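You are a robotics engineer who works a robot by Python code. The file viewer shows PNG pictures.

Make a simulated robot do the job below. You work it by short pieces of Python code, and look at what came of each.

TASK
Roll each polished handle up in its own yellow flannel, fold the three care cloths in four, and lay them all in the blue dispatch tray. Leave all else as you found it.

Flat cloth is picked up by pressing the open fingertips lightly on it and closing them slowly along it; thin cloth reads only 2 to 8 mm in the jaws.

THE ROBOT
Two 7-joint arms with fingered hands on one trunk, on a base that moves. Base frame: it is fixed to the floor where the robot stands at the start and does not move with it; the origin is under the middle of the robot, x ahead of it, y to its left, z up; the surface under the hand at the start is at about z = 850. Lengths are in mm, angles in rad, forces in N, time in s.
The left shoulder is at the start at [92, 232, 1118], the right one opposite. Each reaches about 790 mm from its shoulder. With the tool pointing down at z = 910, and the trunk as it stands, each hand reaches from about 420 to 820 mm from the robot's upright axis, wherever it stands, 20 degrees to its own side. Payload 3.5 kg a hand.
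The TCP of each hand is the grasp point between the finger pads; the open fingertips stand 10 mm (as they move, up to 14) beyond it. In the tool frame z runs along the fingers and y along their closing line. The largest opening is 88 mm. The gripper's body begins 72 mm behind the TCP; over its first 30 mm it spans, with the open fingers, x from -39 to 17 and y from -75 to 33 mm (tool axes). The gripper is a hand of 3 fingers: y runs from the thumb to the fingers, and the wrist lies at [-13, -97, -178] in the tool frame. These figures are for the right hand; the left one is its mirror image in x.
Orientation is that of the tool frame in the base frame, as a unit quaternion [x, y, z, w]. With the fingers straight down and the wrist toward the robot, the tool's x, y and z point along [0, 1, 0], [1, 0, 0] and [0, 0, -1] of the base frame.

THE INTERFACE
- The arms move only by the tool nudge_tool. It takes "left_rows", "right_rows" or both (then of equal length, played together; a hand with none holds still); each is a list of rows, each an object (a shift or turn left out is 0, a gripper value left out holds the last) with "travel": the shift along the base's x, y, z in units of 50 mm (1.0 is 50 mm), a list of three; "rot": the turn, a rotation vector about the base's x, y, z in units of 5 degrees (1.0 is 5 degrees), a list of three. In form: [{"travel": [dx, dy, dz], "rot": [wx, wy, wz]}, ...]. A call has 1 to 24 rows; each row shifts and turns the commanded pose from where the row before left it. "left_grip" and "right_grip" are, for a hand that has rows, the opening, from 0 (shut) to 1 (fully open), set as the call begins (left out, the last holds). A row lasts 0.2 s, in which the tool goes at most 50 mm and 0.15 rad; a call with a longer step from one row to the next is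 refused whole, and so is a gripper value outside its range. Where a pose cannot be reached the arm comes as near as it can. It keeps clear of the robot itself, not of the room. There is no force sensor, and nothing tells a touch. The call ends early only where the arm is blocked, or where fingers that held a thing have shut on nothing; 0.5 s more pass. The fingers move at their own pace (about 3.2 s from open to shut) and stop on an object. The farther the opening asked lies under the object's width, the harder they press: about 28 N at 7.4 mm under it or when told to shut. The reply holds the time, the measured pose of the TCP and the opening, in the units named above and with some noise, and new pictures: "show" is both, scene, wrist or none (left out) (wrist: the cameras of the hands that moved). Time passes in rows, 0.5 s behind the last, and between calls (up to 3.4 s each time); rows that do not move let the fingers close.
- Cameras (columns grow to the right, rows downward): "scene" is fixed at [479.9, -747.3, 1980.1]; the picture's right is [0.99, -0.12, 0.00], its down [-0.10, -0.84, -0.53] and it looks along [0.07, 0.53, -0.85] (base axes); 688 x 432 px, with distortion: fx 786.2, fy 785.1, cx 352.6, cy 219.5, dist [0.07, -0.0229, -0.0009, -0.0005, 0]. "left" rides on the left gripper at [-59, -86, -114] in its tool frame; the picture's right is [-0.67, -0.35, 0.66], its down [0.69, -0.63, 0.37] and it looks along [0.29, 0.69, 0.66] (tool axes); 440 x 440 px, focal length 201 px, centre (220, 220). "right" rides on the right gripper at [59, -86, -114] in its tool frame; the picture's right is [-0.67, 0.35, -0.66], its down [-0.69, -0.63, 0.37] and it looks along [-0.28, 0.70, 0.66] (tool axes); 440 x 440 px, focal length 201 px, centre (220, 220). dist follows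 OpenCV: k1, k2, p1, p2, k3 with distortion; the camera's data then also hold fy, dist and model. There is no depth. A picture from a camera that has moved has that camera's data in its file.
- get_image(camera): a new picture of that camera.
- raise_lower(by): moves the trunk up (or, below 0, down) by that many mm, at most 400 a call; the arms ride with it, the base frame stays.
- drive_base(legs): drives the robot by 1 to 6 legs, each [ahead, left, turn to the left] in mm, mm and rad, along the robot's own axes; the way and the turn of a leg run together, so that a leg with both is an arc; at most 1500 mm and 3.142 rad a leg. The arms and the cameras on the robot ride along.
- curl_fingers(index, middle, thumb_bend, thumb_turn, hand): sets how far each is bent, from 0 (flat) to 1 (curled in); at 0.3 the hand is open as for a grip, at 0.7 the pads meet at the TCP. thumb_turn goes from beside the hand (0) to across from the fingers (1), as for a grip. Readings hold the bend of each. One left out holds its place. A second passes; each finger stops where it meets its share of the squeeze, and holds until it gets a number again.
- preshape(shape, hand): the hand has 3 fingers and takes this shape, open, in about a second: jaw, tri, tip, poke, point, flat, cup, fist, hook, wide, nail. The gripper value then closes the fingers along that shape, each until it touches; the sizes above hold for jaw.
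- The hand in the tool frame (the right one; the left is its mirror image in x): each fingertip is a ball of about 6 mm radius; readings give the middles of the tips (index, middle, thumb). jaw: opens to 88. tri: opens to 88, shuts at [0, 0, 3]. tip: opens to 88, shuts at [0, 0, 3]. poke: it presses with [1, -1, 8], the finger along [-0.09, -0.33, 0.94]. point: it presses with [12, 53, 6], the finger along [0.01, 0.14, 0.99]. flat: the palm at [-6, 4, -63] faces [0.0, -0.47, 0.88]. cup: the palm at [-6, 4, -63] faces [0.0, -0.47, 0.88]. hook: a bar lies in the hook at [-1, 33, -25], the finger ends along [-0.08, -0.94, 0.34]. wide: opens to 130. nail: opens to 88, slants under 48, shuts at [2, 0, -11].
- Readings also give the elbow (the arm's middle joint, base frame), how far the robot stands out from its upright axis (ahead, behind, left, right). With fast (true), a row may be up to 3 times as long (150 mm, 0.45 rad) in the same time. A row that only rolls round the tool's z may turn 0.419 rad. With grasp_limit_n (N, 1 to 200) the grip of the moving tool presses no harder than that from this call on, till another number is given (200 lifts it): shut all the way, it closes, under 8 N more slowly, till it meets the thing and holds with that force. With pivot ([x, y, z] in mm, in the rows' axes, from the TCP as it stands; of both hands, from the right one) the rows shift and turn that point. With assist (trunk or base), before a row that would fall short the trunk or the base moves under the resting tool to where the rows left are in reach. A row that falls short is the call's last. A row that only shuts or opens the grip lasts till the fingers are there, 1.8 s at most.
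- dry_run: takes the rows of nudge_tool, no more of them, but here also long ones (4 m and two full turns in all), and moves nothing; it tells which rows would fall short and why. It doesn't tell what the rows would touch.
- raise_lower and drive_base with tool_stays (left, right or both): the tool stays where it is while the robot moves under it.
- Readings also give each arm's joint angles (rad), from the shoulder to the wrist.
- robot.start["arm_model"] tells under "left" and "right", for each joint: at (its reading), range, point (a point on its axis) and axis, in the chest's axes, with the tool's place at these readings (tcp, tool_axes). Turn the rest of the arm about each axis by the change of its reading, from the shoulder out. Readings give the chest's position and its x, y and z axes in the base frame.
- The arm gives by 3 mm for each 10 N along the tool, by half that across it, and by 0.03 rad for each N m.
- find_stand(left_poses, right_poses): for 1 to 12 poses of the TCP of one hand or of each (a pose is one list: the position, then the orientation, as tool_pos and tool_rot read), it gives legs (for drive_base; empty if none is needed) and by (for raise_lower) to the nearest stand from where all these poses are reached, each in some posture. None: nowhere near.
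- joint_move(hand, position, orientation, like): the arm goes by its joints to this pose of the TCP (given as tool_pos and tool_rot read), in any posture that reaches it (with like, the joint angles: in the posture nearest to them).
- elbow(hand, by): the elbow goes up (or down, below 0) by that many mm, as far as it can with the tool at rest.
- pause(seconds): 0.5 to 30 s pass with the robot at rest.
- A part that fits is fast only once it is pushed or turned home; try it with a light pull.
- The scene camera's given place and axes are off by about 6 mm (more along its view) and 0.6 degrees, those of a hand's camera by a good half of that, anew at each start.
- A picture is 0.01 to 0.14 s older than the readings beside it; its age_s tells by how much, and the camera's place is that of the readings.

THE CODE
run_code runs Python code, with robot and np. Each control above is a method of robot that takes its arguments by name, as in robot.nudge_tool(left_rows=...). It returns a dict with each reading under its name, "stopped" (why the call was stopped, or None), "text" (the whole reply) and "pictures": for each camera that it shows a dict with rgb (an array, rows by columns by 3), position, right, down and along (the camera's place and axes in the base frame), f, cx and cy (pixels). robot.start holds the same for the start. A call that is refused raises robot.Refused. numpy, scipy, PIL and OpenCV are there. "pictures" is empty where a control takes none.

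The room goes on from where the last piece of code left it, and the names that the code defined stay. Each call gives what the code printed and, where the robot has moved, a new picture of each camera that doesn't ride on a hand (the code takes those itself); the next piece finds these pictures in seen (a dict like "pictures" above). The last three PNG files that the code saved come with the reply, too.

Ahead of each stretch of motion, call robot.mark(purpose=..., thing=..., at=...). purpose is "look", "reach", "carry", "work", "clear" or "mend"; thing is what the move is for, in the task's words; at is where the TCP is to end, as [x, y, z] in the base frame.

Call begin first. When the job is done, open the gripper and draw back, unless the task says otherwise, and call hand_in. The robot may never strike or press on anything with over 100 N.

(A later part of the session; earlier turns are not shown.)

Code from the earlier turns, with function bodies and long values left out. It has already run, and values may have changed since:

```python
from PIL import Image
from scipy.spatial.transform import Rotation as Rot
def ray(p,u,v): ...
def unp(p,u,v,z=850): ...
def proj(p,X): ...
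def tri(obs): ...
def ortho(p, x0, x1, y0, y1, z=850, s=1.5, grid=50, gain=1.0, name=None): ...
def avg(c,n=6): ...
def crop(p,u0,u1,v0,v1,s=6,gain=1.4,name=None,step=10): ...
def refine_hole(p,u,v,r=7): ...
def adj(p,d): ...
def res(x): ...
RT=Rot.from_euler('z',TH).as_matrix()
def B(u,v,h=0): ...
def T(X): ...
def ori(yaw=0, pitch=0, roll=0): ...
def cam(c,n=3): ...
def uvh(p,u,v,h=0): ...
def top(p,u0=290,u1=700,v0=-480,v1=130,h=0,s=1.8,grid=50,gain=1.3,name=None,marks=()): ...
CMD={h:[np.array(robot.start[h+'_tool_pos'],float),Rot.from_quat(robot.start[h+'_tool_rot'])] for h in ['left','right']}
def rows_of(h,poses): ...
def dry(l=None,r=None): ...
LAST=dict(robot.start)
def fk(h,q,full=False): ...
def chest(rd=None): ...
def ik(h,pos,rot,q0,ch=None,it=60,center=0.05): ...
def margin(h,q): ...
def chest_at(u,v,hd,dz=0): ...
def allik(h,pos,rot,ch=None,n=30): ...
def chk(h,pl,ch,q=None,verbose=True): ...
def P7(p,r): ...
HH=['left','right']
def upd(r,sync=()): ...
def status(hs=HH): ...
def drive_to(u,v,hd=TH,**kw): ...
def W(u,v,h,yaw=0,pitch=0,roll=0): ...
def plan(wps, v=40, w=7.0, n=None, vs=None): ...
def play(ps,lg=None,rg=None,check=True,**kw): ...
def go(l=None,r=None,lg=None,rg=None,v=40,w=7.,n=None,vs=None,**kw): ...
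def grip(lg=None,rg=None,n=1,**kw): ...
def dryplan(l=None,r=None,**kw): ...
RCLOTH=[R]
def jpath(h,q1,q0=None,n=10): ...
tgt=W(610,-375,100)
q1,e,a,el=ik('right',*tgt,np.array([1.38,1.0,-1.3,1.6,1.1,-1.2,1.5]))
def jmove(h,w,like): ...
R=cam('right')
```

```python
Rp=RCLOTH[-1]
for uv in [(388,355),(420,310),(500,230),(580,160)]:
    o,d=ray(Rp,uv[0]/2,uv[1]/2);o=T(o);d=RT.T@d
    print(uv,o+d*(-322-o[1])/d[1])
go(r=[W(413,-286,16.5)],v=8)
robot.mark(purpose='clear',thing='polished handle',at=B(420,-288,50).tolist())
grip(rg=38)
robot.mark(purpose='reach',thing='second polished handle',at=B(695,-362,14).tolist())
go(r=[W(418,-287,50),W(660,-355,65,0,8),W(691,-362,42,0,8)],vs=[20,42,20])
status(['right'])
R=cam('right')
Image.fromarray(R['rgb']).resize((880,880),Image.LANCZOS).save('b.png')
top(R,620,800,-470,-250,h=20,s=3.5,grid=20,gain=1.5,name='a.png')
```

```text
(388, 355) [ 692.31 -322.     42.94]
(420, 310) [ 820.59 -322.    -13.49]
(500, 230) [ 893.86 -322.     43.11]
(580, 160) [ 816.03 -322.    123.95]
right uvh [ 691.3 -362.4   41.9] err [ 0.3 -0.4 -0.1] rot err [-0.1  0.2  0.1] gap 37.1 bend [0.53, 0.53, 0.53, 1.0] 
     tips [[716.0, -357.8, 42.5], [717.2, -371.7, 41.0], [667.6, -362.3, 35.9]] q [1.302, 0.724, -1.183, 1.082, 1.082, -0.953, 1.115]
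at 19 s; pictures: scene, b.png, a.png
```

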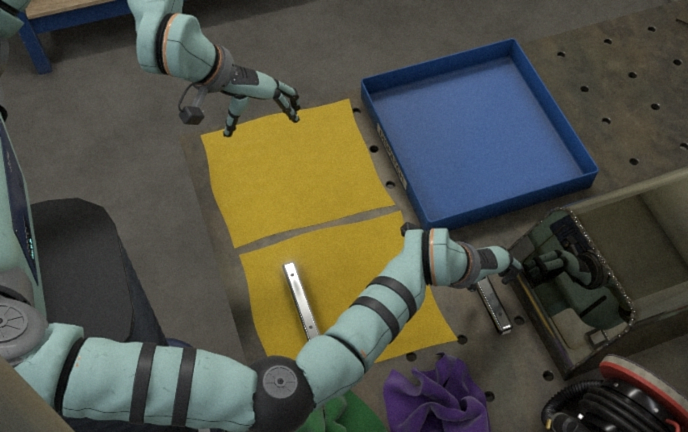

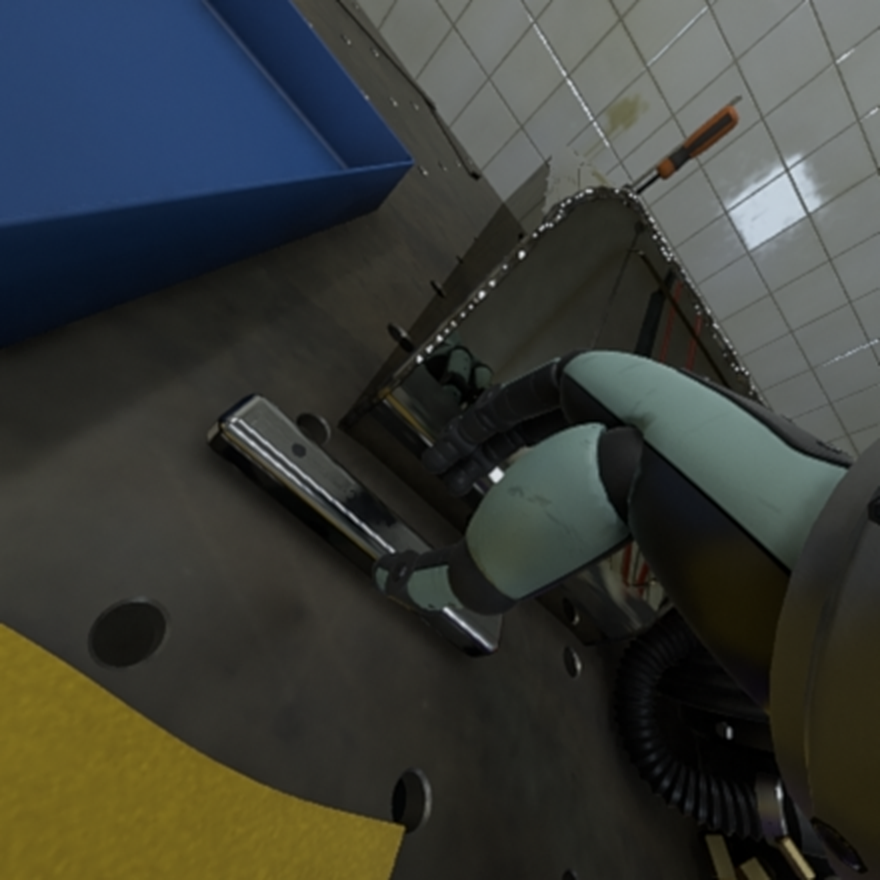

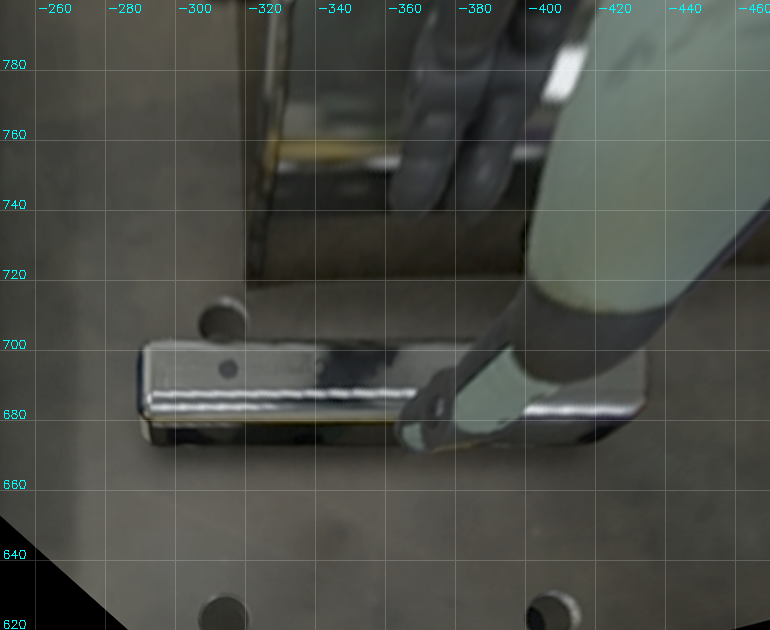

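```python
go(r=[W(694,-362,14.5,0,8)],v=12)
grip(rg=0,grasp_limit_n=16)
status()
for yw in [45,70,90]:
    print(yw)
    chk('left',[(360,80,60,-yw,0),(352,63,9,-yw,0),(440,63,20,-yw,0),(352,-201,9,-yw,0),(440,-201,20,-yw,0)],chest(),np.array(LAST['left_joint angles']))
    chk('right',[(420,-22,20,0,8),(352,-107,9,yw,0),(440,-107,20,yw,0),(352,-371,9,yw,0),(440,-371,20,yw,0)],chest())
```

```text
left uvh [420.3 -97.8 228.3] err [-0.3  0.4  0.5] rot err [-0.  -0.2 -0. ] gap 87.6 bend [0.3, 0.3, 0.3, 0.97] 
     tips [[469.2, -103.1, 226.1], [470.8, -89.5, 225.3], [370.3, -97.4, 226.9]] q [2.089, 0.969, -1.576, 2.189, 1.784, -1.602, 2.21]
right uvh [ 694.2 -362.3   14.6] err [ 0.2 -0.3  0.1] rot err [-0.1  0.2  0.1] gap 17.0 bend [0.64, 0.64, 0.59, 1.0] 
     tips [[706.1, -356.0, 13.5], [707.3, -370.8, 12.9], [675.5, -362.4, 9.1]] q [1.272, 0.675, -1.189, 1.004, 1.037, -0.887, 1.089]
45
   left (360, 80, 60, -45, 0) [ 1.14  1.65 -1.4   2.38  1.23 -0.62  0.63] e 0 0.00 [146. 367. 360.] m 0.14
   left (352, 63, 9, -45, 0) [ 0.87  1.5  -1.24  2.34  0.99 -0.69  0.78] e 0 0.00 [158. 365. 306.] m 0.17
   left (440, 63, 20, -45, 0) [ 1.    1.36 -1.21  2.04  1.37 -0.73  0.46] e 0 0.00 [201. 344. 292.] m 0.47
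   left (352, -201, 9, -45, 0) [ 1.07  0.54 -1.25  2.09  0.99 -1.52  1.4 ] e 0 0.00 [302. 163. 171.] m 0.42
   left (440, -201, 20, -45, 0) [ 1.16  0.54 -1.17  1.82  1.1  -1.32  1.11] e 0 0.00 [317. 157. 195.] m 0.70
   right (420, -22, 20, 0, 8) [ 1.1  -0.   -1.16  1.56  0.85 -2.14  2.18] e 0 0.00 [ 281. -319.  143.] m 0.40
   right (352, -107, 9, 45, 0) [ 1.08  0.52 -1.25  2.08  0.99 -1.52  1.38] e 0 0.00 [ 297. -471.  170.] m 0.44
   right (440, -107, 20, 45, 0) [ 1.16  0.52 -1.17  1.79  1.1  -1.31  1.09] e 0 0.00 [ 312. -464.  195.] m 0.72
   right (352, -371, 9, 45, 0) [ 0.68  1.42 -0.99  2.32  1.11 -0.81  0.66] e 0 0.00 [ 141. -676.  274.] m 0.19
   right (440, -371, 20, 45, 0) [ 0.87  1.28 -1.02  2.02  1.41 -0.85  0.42] e 0 0.00 [ 189. -653.  263.] m 0.49
70
   left (360, 80, 60, -70, 0) [ 1.14  1.61 -1.36  2.22  1.97 -0.66 -0.38] e 0 0.00 [156. 364. 354.] m 0.29
   left (352, 63, 9, -70, 0) [ 0.93  1.49 -1.25  2.2   1.7  -0.63 -0.24] e 0 0.00 [168. 361. 308.] m 0.32
   left (440, 63, 20, -70, 0) [ 0.91  1.27 -1.02  1.87  1.95 -0.91 -0.36] e 0 0.00 [205. 338. 266.] m 0.65
   left (352, -201, 9, -70, 0) [ 1.1   0.61 -1.22  2.02  1.19 -1.19  0.74] e 0 0.00 [304. 181. 186.] m 0.50
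   left (440, -201, 20, -70, 0) [ 1.18  0.58 -1.15  1.7   1.41 -1.1   0.41] e 0 0.00 [319. 164. 205.] m 0.81
   right (420, -22, 20, 0, 8) [ 1.1  -0.   -1.16  1.56  0.85 -2.14  2.18] e 0 0.00 [ 281. -319.  143.] m 0.40
   right (352, -107, 9, 70, 0) [ 1.18  0.61 -1.31  2.    1.18 -1.11  0.76] e 0 0.00 [ 310. -488.  207.] m 0.51
   right (440, -107, 20, 70, 0) [ 1.23  0.57 -1.21  1.68  1.43 -1.04  0.4 ] e 0 0.00 [ 320. -471.  218.] m 0.83
   right (352, -371, 9, 70, 0) [ 0.78  1.42 -1.05  2.17  1.71 -0.75 -0.22] e 0 0.00 [ 155. -672.  283.] m 0.34
   right (440, -371, 20, 70, 0) [ 0.85  1.2  -0.91  1.84  1.93 -1.01 -0.33] e 0 0.00 [ 197. -643.  245.] m 0.67
90
   left (360, 80, 60, -90, 0) [ 1.01  1.52 -1.16  2.09  2.3  -0.97 -0.77] e 0 0.00 [170. 360. 328.] m 0.43
   left (352, 63, 9, -90, 0) [ 0.78  1.37 -0.99  2.06  2.08 -0.98 -0.68] e 0 0.00 [172. 356. 271.] m 0.45
   left (440, 63, 20, -90, 0) [ 0.78  1.09 -0.74  1.71  2.16 -1.38 -0.63] e 0 0.00 [212. 317. 214.] m 0.70
   left (352, -201, 9, -90, 0) [ 1.03  0.57 -1.1   1.9   1.51 -1.23  0.17] e 0 0.00 [296. 174. 168.] m 0.61
   left (440, -201, 20, -90, 0) [ 1.11  0.49 -0.99  1.55  1.72 -1.28 -0.12] e 0 0.00 [313. 147. 182.] m 0.89
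   right (420, -22, 20, 0, 8) [ 1.1  -0.   -1.16  1.56  0.85 -2.14  2.18] e 0 0.00 [ 281. -319.  143.] m 0.40
   right (352, -107, 9, 90, 0) [ 1.29  0.63 -1.39  1.88  1.53 -0.91  0.17] e 0 0.00 [ 323. -484.  237.] m 0.63
   right (440, -107, 20, 90, 0) [ 1.22  0.52 -1.15  1.53  1.79 -1.13 -0.16] e 0 0.00 [ 321. -459.  212.] m 0.92
   right (352, -371, 9, 90, 0) [ 0.68  1.29 -0.84  2.04  2.05 -1.11 -0.61] e 0 0.00 [ 161. -662.  243.] m 0.47
   right (440, -371, 20, 90, 0) [ 0.77  1.03 -0.68  1.69  2.14 -1.45 -0.6 ] e 0 0.00 [ 208. -619.  201.] m 0.72
at 22 s; pictures: scene
```

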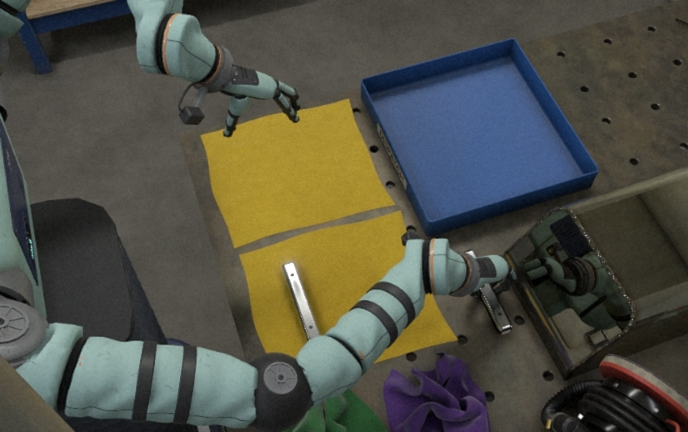

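```python
robot.mark(purpose='carry',thing='second polished handle',at=B(420,-22,17).tolist())
go(r=[W(680,-360,50,0,8),W(560,-260,70,0,8),W(435,-50,55,0,8),W(420,-22.5,28,0,8)],
   l=[W(410,-60,225,-10),W(380,80,170,-50),W(360,150,100,-85),W(358,150,85,-90)],vs=[20,45,45,20],lg=32)
status()
go(r=[W(420,-22.5,16.5,0,8)],v=8)
robot.mark(purpose='clear',thing='second polished handle',at=B(415,-40,60).tolist())
grip(rg=34)
robot.mark(purpose='reach',thing='near edge of the yellow flannel',at=B(353,-107,9).tolist())
go(r=[W(418,-25,50,3,6),W(370,-105,60,60),W(353,-107,35,90)],
   l=[W(358,140,80,-90),W(355,85,55,-90),W(353,63,35,-90)],vs=[20,40,25],w=8)
status()
R=cam('right');L=cam('left')
a=top(R,300,480,-170,120,h=2,s=3.2,grid=20,gain=1.5);b=top(L,300,480,-170,120,h=2,s=3.2,grid=20,gain=1.5)
Image.fromarray(np.vstack([a,b])).save('a.png')
Image.fromarray(np.hstack([L['rgb'],R['rgb']])).resize((1760,880),Image.LANCZOS).save('b.png')
```

```text
left uvh [356.8 150.7  87.5] err [-1.2  0.7  2.5] rot err [-0.3  0.2  0.1] gap 33.0 bend [0.56, 0.56, 0.54, 1.0] 
     tips [[352.2, 129.0, 84.2], [365.5, 129.2, 83.5], [357.0, 174.1, 85.4]] q [1.292, 1.728, -1.485, 2.026, 2.625, -1.042, -1.093]
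right uvh [419.7 -21.1  28.7] err [-0.3  1.4  0.7] rot err [-0.2  0.1  0. ] gap 16.4 bend [0.64, 0.64, 0.59, 1.0] 
     tips [[432.3, -16.1, 27.7], [432.7, -29.6, 27.0], [400.9, -21.2, 23.2]] q [1.358, 0.082, -1.358, 1.588, 1.11, -2.073, 2.405]
left uvh [351.7  63.8  37.3] err [-1.3  0.8  2.3] rot err [-0.3  0.2  0.1] gap 33.0 bend [0.56, 0.56, 0.54, 1.0] 
     tips [[347.1, 42.0, 34.0], [360.4, 42.3, 33.3], [351.9, 87.2, 35.2]] q [1.319, 1.499, -1.592, 2.122, 2.271, -0.742, -0.866]
right uvh [ 352.3 -107.3   35.2] err [-0.7 -0.3  0.2] rot err [-0.  -0.2  0.2] gap 32.0 bend [0.54, 0.54, 0.56, 1.0] 
     tips [[346.5, -84.4, 31.3], [360.9, -84.1, 30.8], [352.1, -130.9, 32.6]] q [1.281, 0.644, -1.292, 1.936, 1.571, -1.026, 0.209]
at 34 s; pictures: scene, a.png, b.png
```

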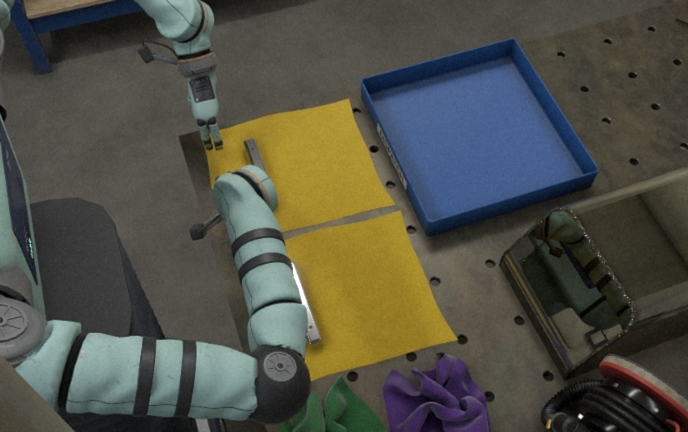

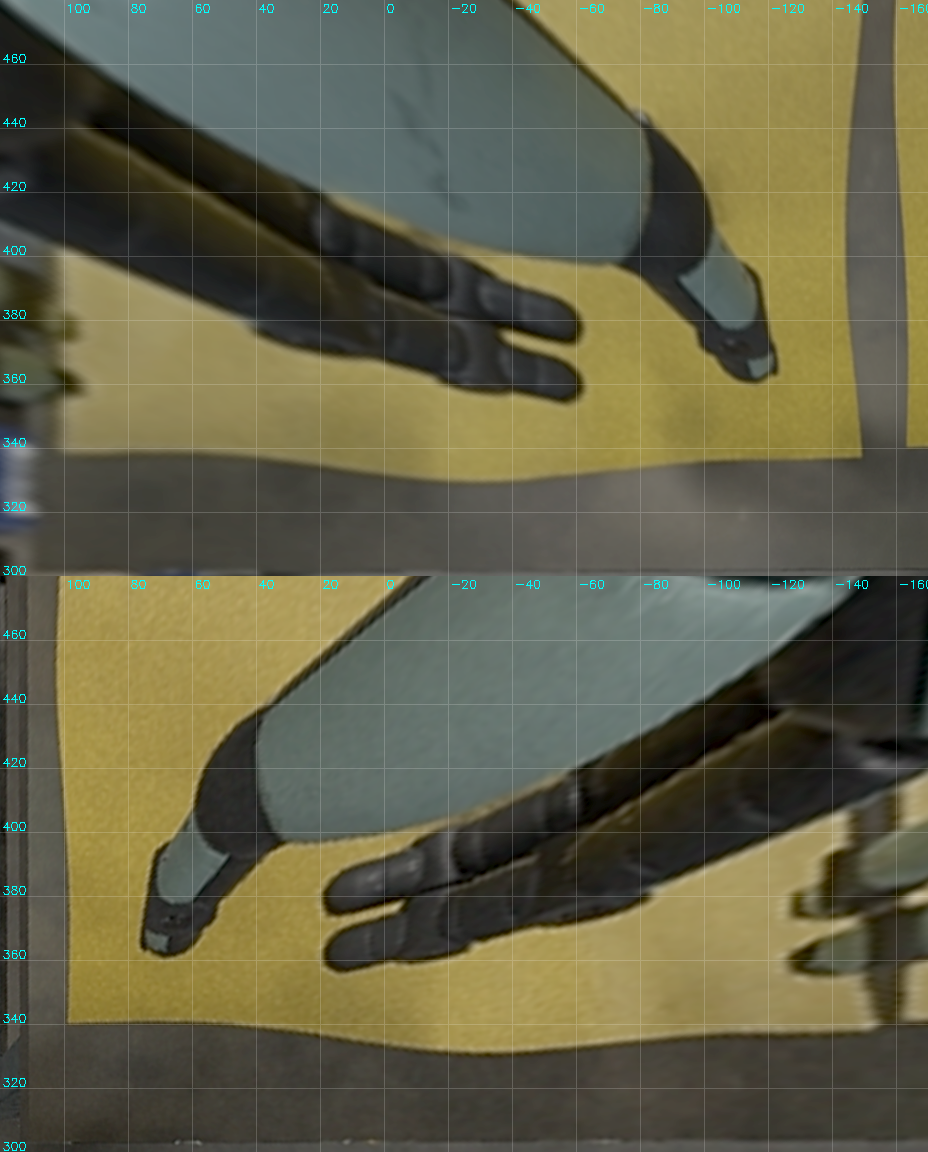

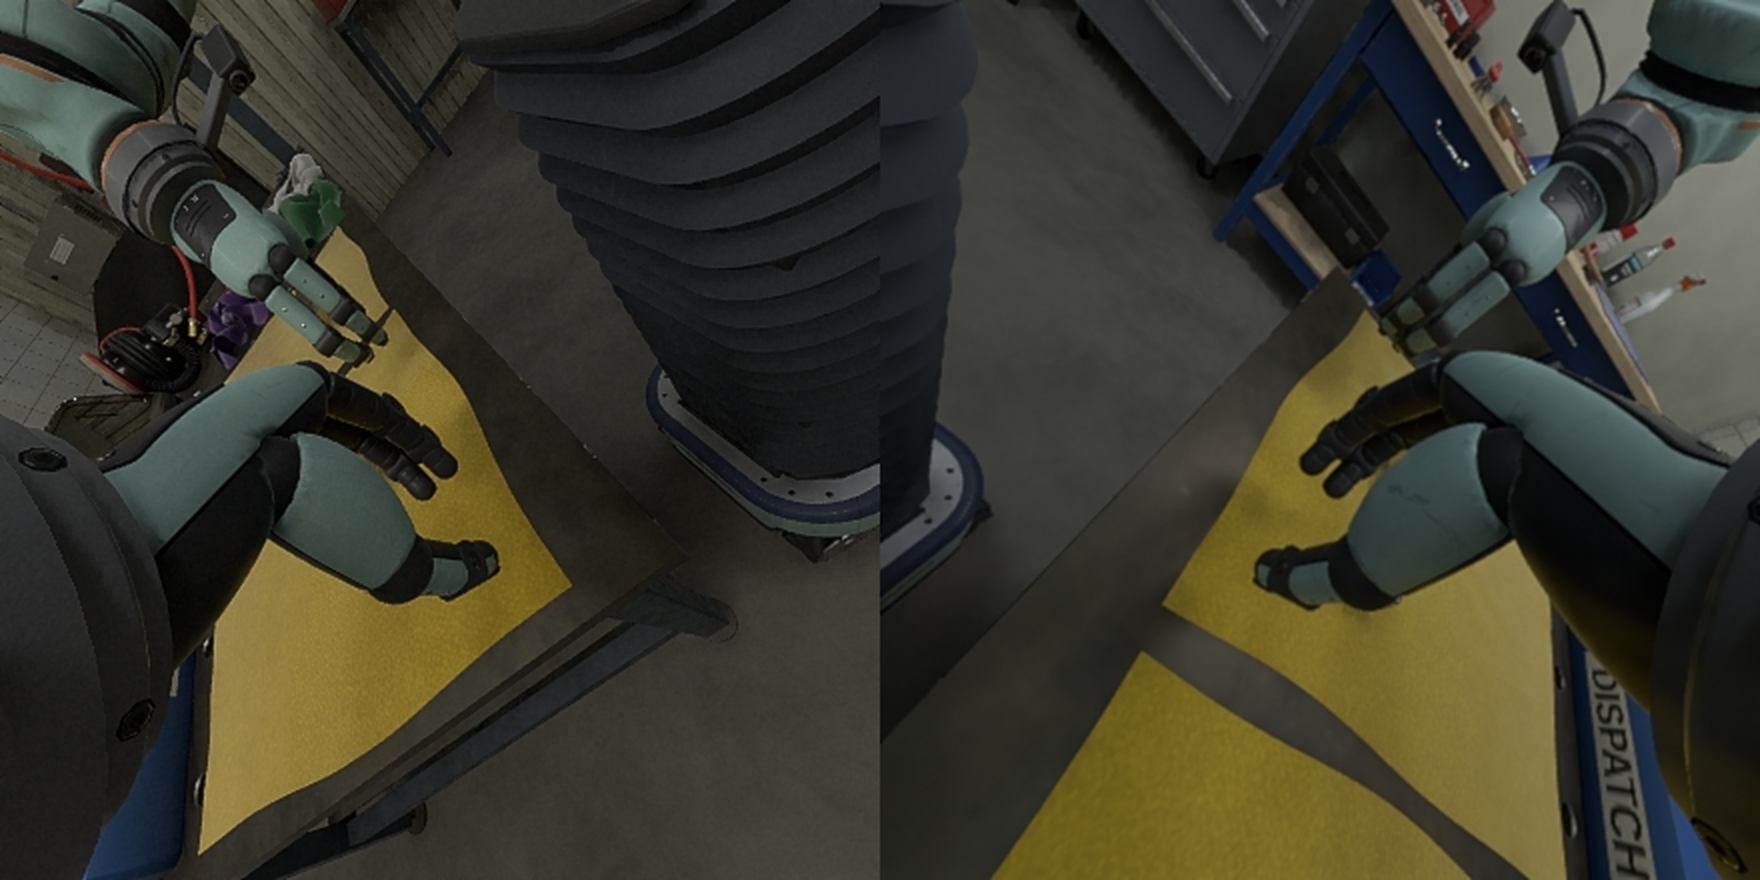

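```python
def sync(hs=HH):
    ps={h:[] for h in hs}
    for i in range(4):
        r=upd(robot.get_image(camera='scene'))
        for h in hs: ps[h].append((np.array(LAST[h+'_tool_pos']),LAST[h+'_tool_rot']))
    for h in hs: CMD[h]=[np.mean([p for p,q in ps[h]],0),Rot.from_quat([q for p,q in ps[h]]).mean()]
print(robot.get_image(camera='scene').keys())
sync()
go(l=[W(353,67,9.5,-90,2)],r=[W(350,-113,9.5,90,2)],v=7)
status()
```

```text
dict_keys(['stopped', 'text', 'taken', 'pictures'])
left uvh [352.9  66.7  10.2] err [-0.1 -0.3  0.7] rot err [ 0.3 -0.2 -0.4] gap 33.0 bend [0.56, 0.56, 0.54, 1.0] 
     tips [[348.2, 44.9, 7.5], [361.5, 45.0, 6.8], [353.4, 90.0, 7.5]] q [1.229, 1.463, -1.574, 2.066, 2.29, -0.7, -0.986]
right uvh [ 350.5 -113.    10.9] err [0.5 0.  1.4] rot err [-0.   0.4  0.1] gap 32.5 bend [0.54, 0.54, 0.56, 1.0] 
     tips [[344.7, -89.9, 7.8], [359.1, -89.6, 7.3], [351.1, -136.2, 6.2]] q [1.203, 0.651, -1.297, 1.918, 1.525, -0.965, 0.136]
at 35 s; pictures: scene
```

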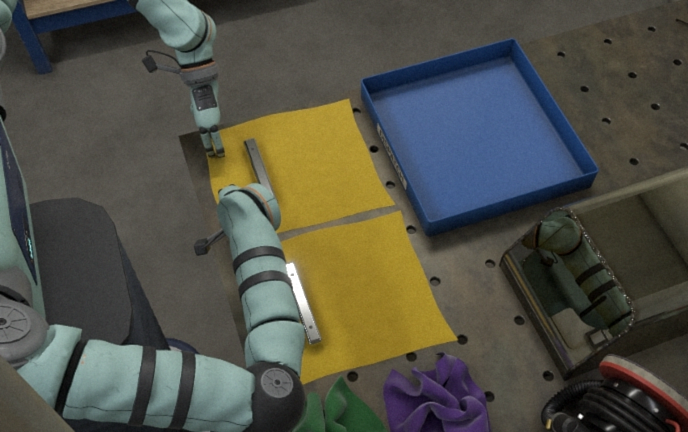

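```python
def sync(hs=HH):
    for h in hs: CMD[h]=[np.array(LAST[h+'_tool_pos'],float),Rot.from_quat(LAST[h+'_tool_rot'])]
def lin(h,w,n,hold=0,p0=None):
    p,r=p0 or CMD[h];d=(w[1]*r.inv()).as_rotvec()
    return [(p+(w[0]-p)*s,Rot.from_rotvec(d*s)*r) for s in np.linspace(0,1,n+1)[1:]]+[w]*hold
def both(name='b.png',gain=1.3,s=2):
    global L,R
    L=cam('left');R=cam('right')
    im=np.hstack([L['rgb'],R['rgb']]);im=np.clip(255*((im/255.)**(1/gain)),0,255).astype(np.uint8)
    Image.fromarray(im).resize((880*s,440*s),Image.LANCZOS).save(name)
robot.mark(purpose='work',thing='near edge of the yellow flannel',at=B(448,-97,22).tolist())
play({'left':lin('left',W(353,53,8.3,-90,1),6,2),'right':lin('right',W(350,-99,8.8,90,1),6,2)},lg=0,rg=0,grasp_limit_n=15)
status()
go(l=[W(366,53,40,-90,0)],r=[W(364,-99,40,90,0)],v=12)
status()
both()
```

```text
left uvh [352.2  51.9   9.5] err [-0.8 -1.1  1.2] rot err [-0.2  0.3 -0.4] gap 0.0 bend [0.71, 0.72, 0.7, 1.0] 
     tips [[347.4, 50.8, 6.4], [361.2, 51.9, 7.0], [352.3, 60.1, 6.4]] q [1.26, 1.424, -1.595, 2.08, 2.218, -0.679, -0.895]
right uvh [350.8 -99.4  10.2] err [ 0.8 -0.4  1.4] rot err [ 0.3 -0.  -0.2] gap 0.0 bend [0.7, 0.71, 0.7, 1.0] 
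     tips [[344.9, -98.4, 7.0], [360.4, -99.5, 6.6], [352.2, -107.8, 6.2]] q [1.223, 0.604, -1.306, 1.888, 1.504, -0.983, 0.178]
left uvh [366.3  52.7  40.7] err [ 0.3 -0.3  0.7] rot err [ 0.1 -0.1 -0.4] gap 0.0 bend [0.7, 0.71, 0.7, 1.0] 
     tips [[360.4, 49.7, 36.8], [375.0, 52.4, 37.5], [366.2, 57.9, 37.3]] q [1.365, 1.447, -1.606, 2.084, 2.272, -0.754, -0.836]
right uvh [364.5 -98.4  40.2] err [0.5 0.6 0.2] rot err [ 0.   0.1 -0.1] gap 0.0 bend [0.7, 0.72, 0.7, 1.0] 
     tips [[358.6, -97.5, 37.0], [374.8, -99.5, 36.3], [365.4, -105.1, 36.2]] q [1.306, 0.614, -1.285, 1.874, 1.616, -1.03, 0.182]
at 39 s; pictures: scene, b.png
```

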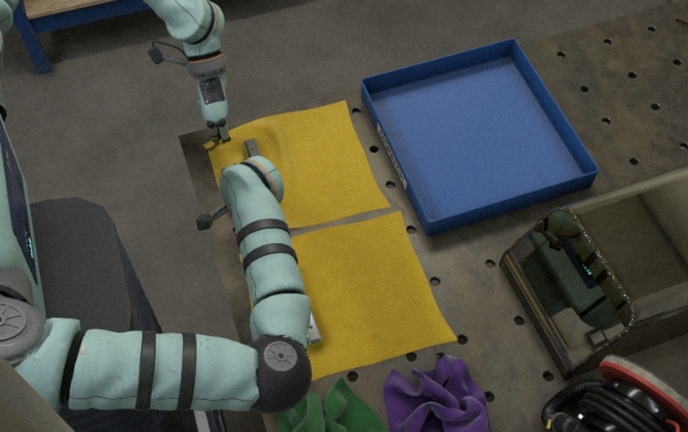

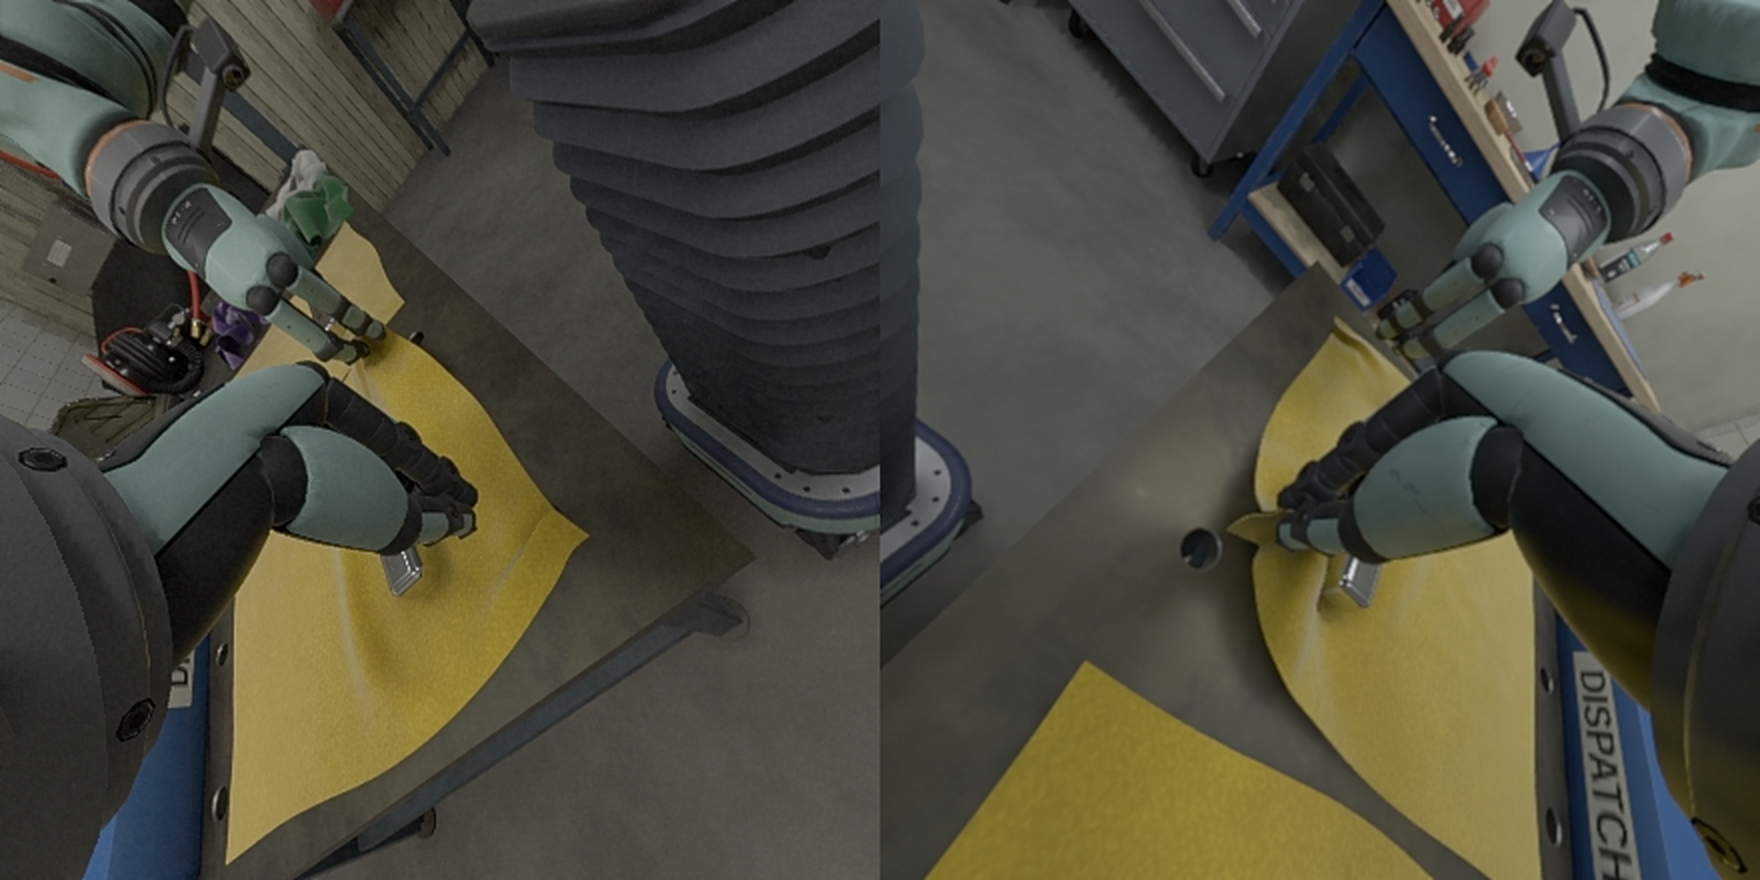

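```python
S=cam('scene')
a=crop(L,150,320,130,330,5,gain=1.5,step=20);b=crop(R,140,310,130,330,5,gain=1.5,step=20)
Image.fromarray(np.hstack([a,b])).save('b.png')
a=top(S,300,650,-200,130,h=1,s=2.5,grid=20);b=top(L,300,650,-200,130,h=1,s=2.5,grid=20,gain=1.5)
Image.fromarray(np.hstack([a,b])).save('a.png')
```

```text
at 41 s; pictures: b.png, a.png
```

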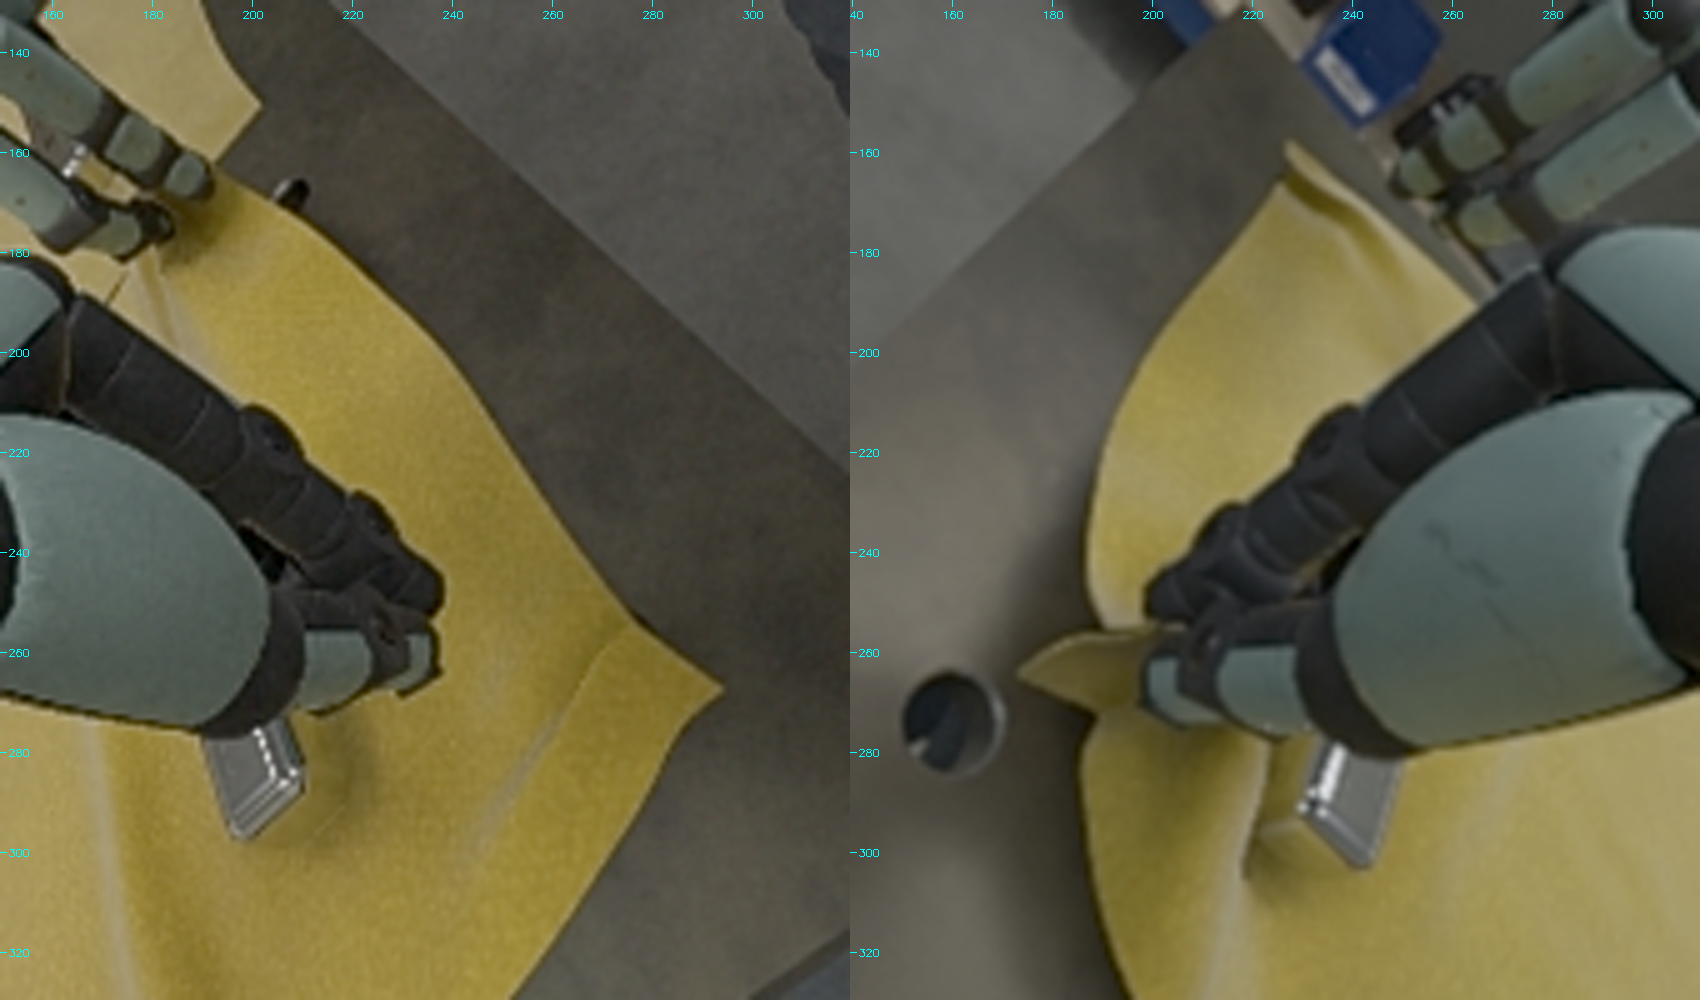

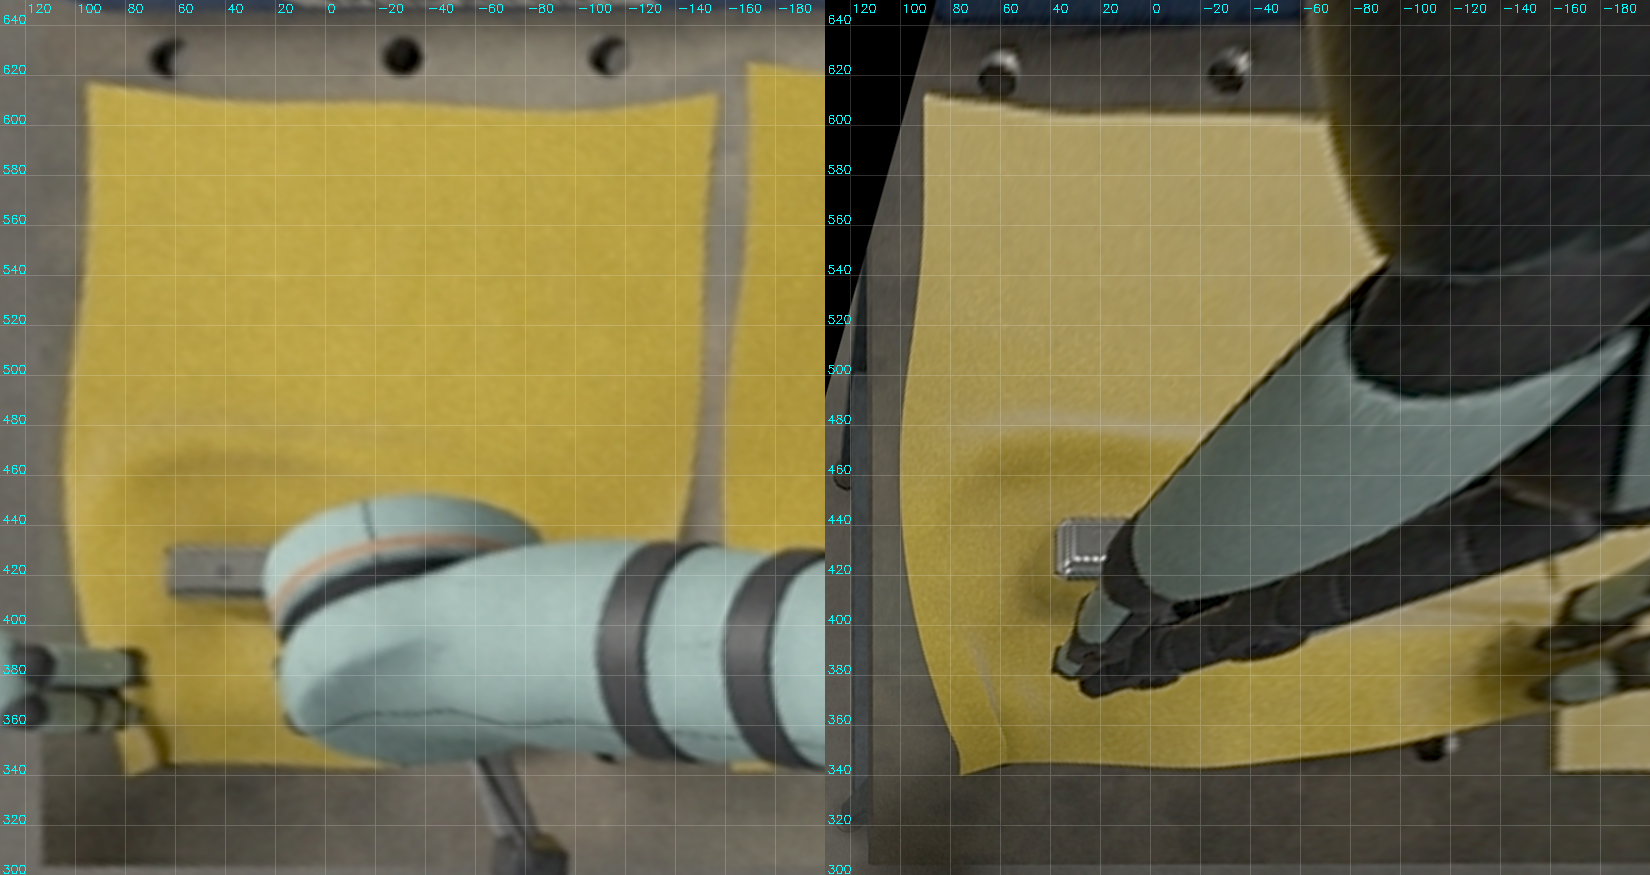

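```python
robot.mark(purpose='mend',thing='near edge of the yellow flannel',at=B(359,30,9).tolist())
go(l=[W(360,40,30,-90,1),W(359,37,8.3,-90,1)],lg=46,vs=[3,7])
status(['left'])
play({'left':lin('left',W(359,30,8.0,-90,0),8,2),'right':lin('right',W(364,-88,34,90,0),8,2)},lg=0)
status(['left'])
go(l=[W(366,34,36,-90,0)],r=[W(366,-90,38,90,0)],v=10)
status()
both()
```

```text
left uvh [358.6  36.5   9.8] err [-0.4 -0.5  1.5] rot err [ 0.1 -0.2 -0.5] gap 46.3 bend [0.49, 0.49, 0.49, 1.0] 
     tips [[352.7, 7.6, 6.2], [367.3, 7.4, 7.7], [359.6, 66.0, 5.5]] q [1.3, 1.379, -1.621, 2.075, 2.168, -0.654, -0.831]
left uvh [358.9  29.6  10.2] err [-0.1 -0.4  2.2] rot err [ 0.   0.  -0.4] gap 0.0 bend [0.7, 0.71, 0.7, 1.0] 
     tips [[353.8, 29.0, 7.1], [368.4, 29.8, 6.9], [360.4, 37.3, 5.7]] q [1.328, 1.356, -1.641, 2.082, 2.122, -0.653, -0.764]
left uvh [365.6  33.   36.2] err [-0.4 -1.   0.2] rot err [-0.1  0.1 -0.5] gap 0.0 bend [0.7, 0.71, 0.7, 1.0] 
     tips [[360.5, 32.4, 33.1], [375.1, 33.2, 32.5], [366.7, 41.3, 33.1]] q [1.365, 1.395, -1.602, 2.091, 2.201, -0.724, -0.757]
right uvh [366.7 -89.8  37.8] err [ 0.7  0.2 -0.2] rot err [ 0.   0.1 -0.1] gap 0.0 bend [0.7, 0.72, 0.7, 1.0] 
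     tips [[360.8, -88.9, 34.6], [377.7, -90.7, 34.9], [367.7, -96.5, 33.8]] q [1.311, 0.585, -1.288, 1.845, 1.611, -1.028, 0.18]
at 48 s; pictures: scene, b.png
```

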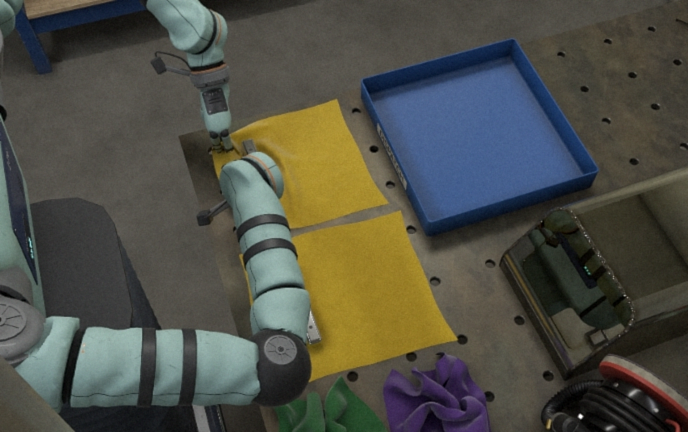

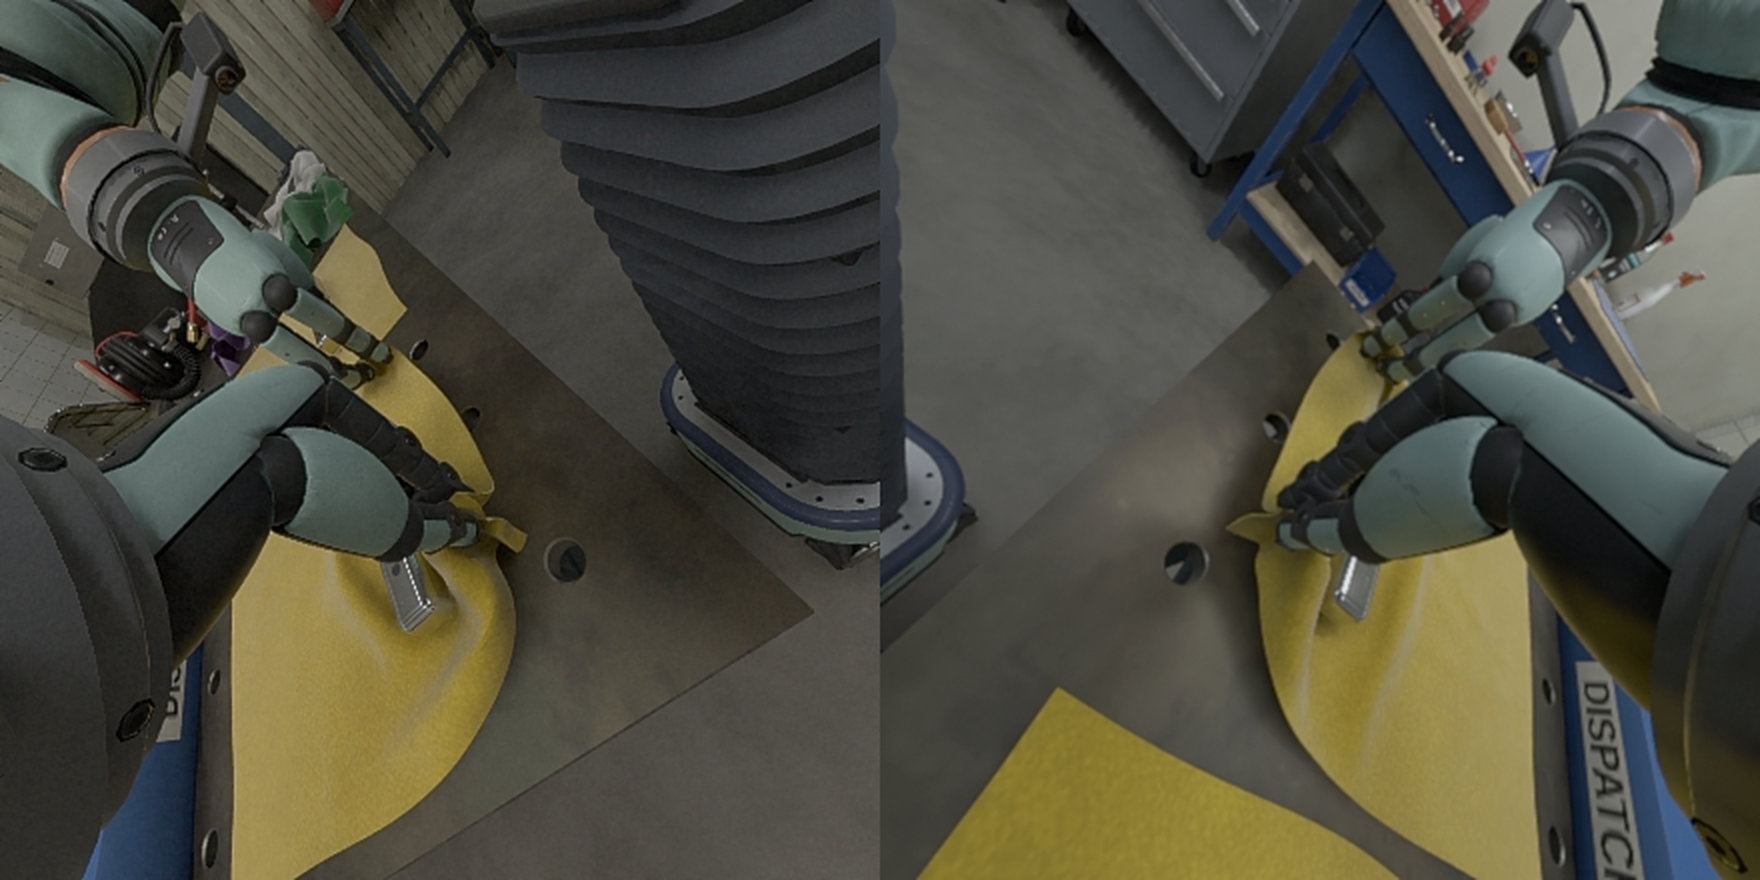

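```python
def flap(vl,vr,uc):
    pts=[(uc-36,54,18),(uc-8,60,36),(uc+16,50,48),(uc+27,36,55)]
    return [W(u,vl,h,-90,0,-a) for u,h,a in pts],[W(u,vr,h,90,0,a) for u,h,a in pts]
l,r=flap(35,-91,420)
dryplan(l=l,r=r,v=14,w=5)
for h,ws in (('left',l),('right',r)):
    q=np.array(LAST[h+'_joint angles'])
    for w in ws:
        q,e,a,el=ik(h,*w,q);print(h,q,round(e),T(el).round(),T(w[0]+w[1].apply([13 if h=='left' else -13,-97,-178])).round())
```

```text
12 rows: ['left hand would fall short: row 10, 11, 12 (row 10: joint 5 at its end (1 is at the shoulder); short by 5.0 mm and 0.035 rad; another posture of the arm reaches the last pose; with assist the robot looks for a place from which the rows are in reach)', 'right hand would fall short: row 11, 12 (row 11: joint 5 at its end (1 is at the shoulder); short by 10.0 mm and 0.07 rad; the last pose is in reach with the trunk moved by -150.0 mm; with assist the robot looks for a place from which the rows are in reach)']
left [ 0.9   1.11 -0.84  1.77  2.42 -1.55 -0.33] 0 [229. 313. 234.] [451. 132. 219.]
left [ 0.96  0.85 -0.75  1.34  2.71 -2.07 -0.05] 0 [268. 257. 200.] [527. 132. 196.]
left [ 1.05  0.65 -0.72  0.91  2.84 -2.47  0.16] 17 [299. 200. 192.] [577. 132. 159.]
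left [ 1.18  0.51 -0.77  0.49  2.84 -2.84  0.33] 62 [324. 149. 208.] [600. 132. 127.]
right [ 1.16  0.43 -0.97  1.53  2.03 -1.45  0.06] 0 [ 315. -439.  190.] [ 451. -188.  219.]
right [ 1.14  0.18 -0.67  1.05  2.26 -1.94  0.13] 0 [ 309. -373.  172.] [ 527. -188.  196.]
right [ 1.37 -0.09 -0.09  0.27  2.   -2.27 -0.01] 0 [ 317. -290.  229.] [ 577. -188.  159.]
right [ 1.31 -0.17  0.69  0.35  1.31 -2.44  0.09] 28 [ 309. -293.  206.] [ 600. -188.  127.]
at 51 s; pictures: scene
```

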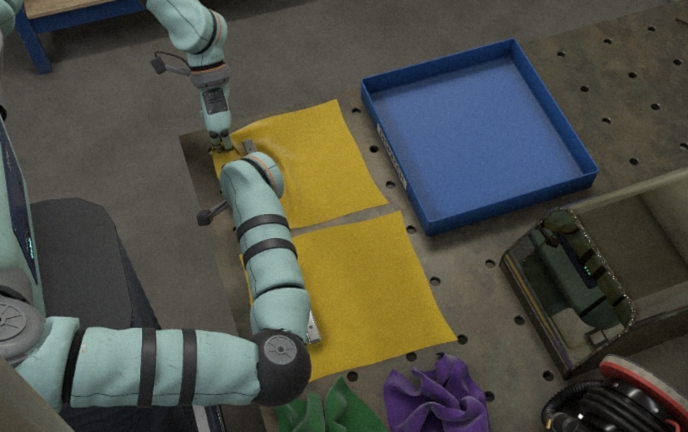

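```python
def WF(u,v,h,yaw,fwd):
    return (B(u,v,h),Rot.from_rotvec(RT@np.array([0,np.radians(fwd),0]))*ori(yaw))
def flap(vl,vr,uc):
    pts=[(uc-36,54,14,88),(uc-8,60,28,82),(uc+16,50,38,76),(uc+28,35,42,72)]
    return [WF(u,vl,h,-y,a) for u,h,a,y in pts],[WF(u,vr,h,y,a) for u,h,a,y in pts]
l,r=flap(36,-92,420)
robot.mark(purpose='work',thing='yellow flannel: flap over the handle',at=r[-1][0].tolist())
go(l=l,r=r,v=12,w=5)
status()
both()
S=cam('scene');crop(S,180,420,60,260,4,name='a.png',step=20)
```

```text
left uvh [448.2  34.9  35.6] err [ 0.2 -1.1  0.6] rot err [-0.3  0.2 -0.2] gap 0.0 bend [0.7, 0.71, 0.7, 1.0] 
     tips [[442.6, 32.7, 36.4], [452.8, 36.3, 25.8], [445.4, 41.7, 33.6]] q [1.306, 0.92, -1.405, 1.173, 2.857, -1.663, -0.204]
right uvh [448.9 -91.2  35.8] err [0.9 0.8 0.8] rot err [ 0.1  0.2 -0.3] gap 0.0 bend [0.7, 0.72, 0.7, 1.0] 
     tips [[442.9, -88.5, 37.0], [454.5, -95.5, 26.8], [445.4, -97.9, 33.6]] q [1.382, 0.265, -1.19, 0.826, 2.538, -1.576, 0.082]
at 54 s; pictures: scene, b.png, a.png
```

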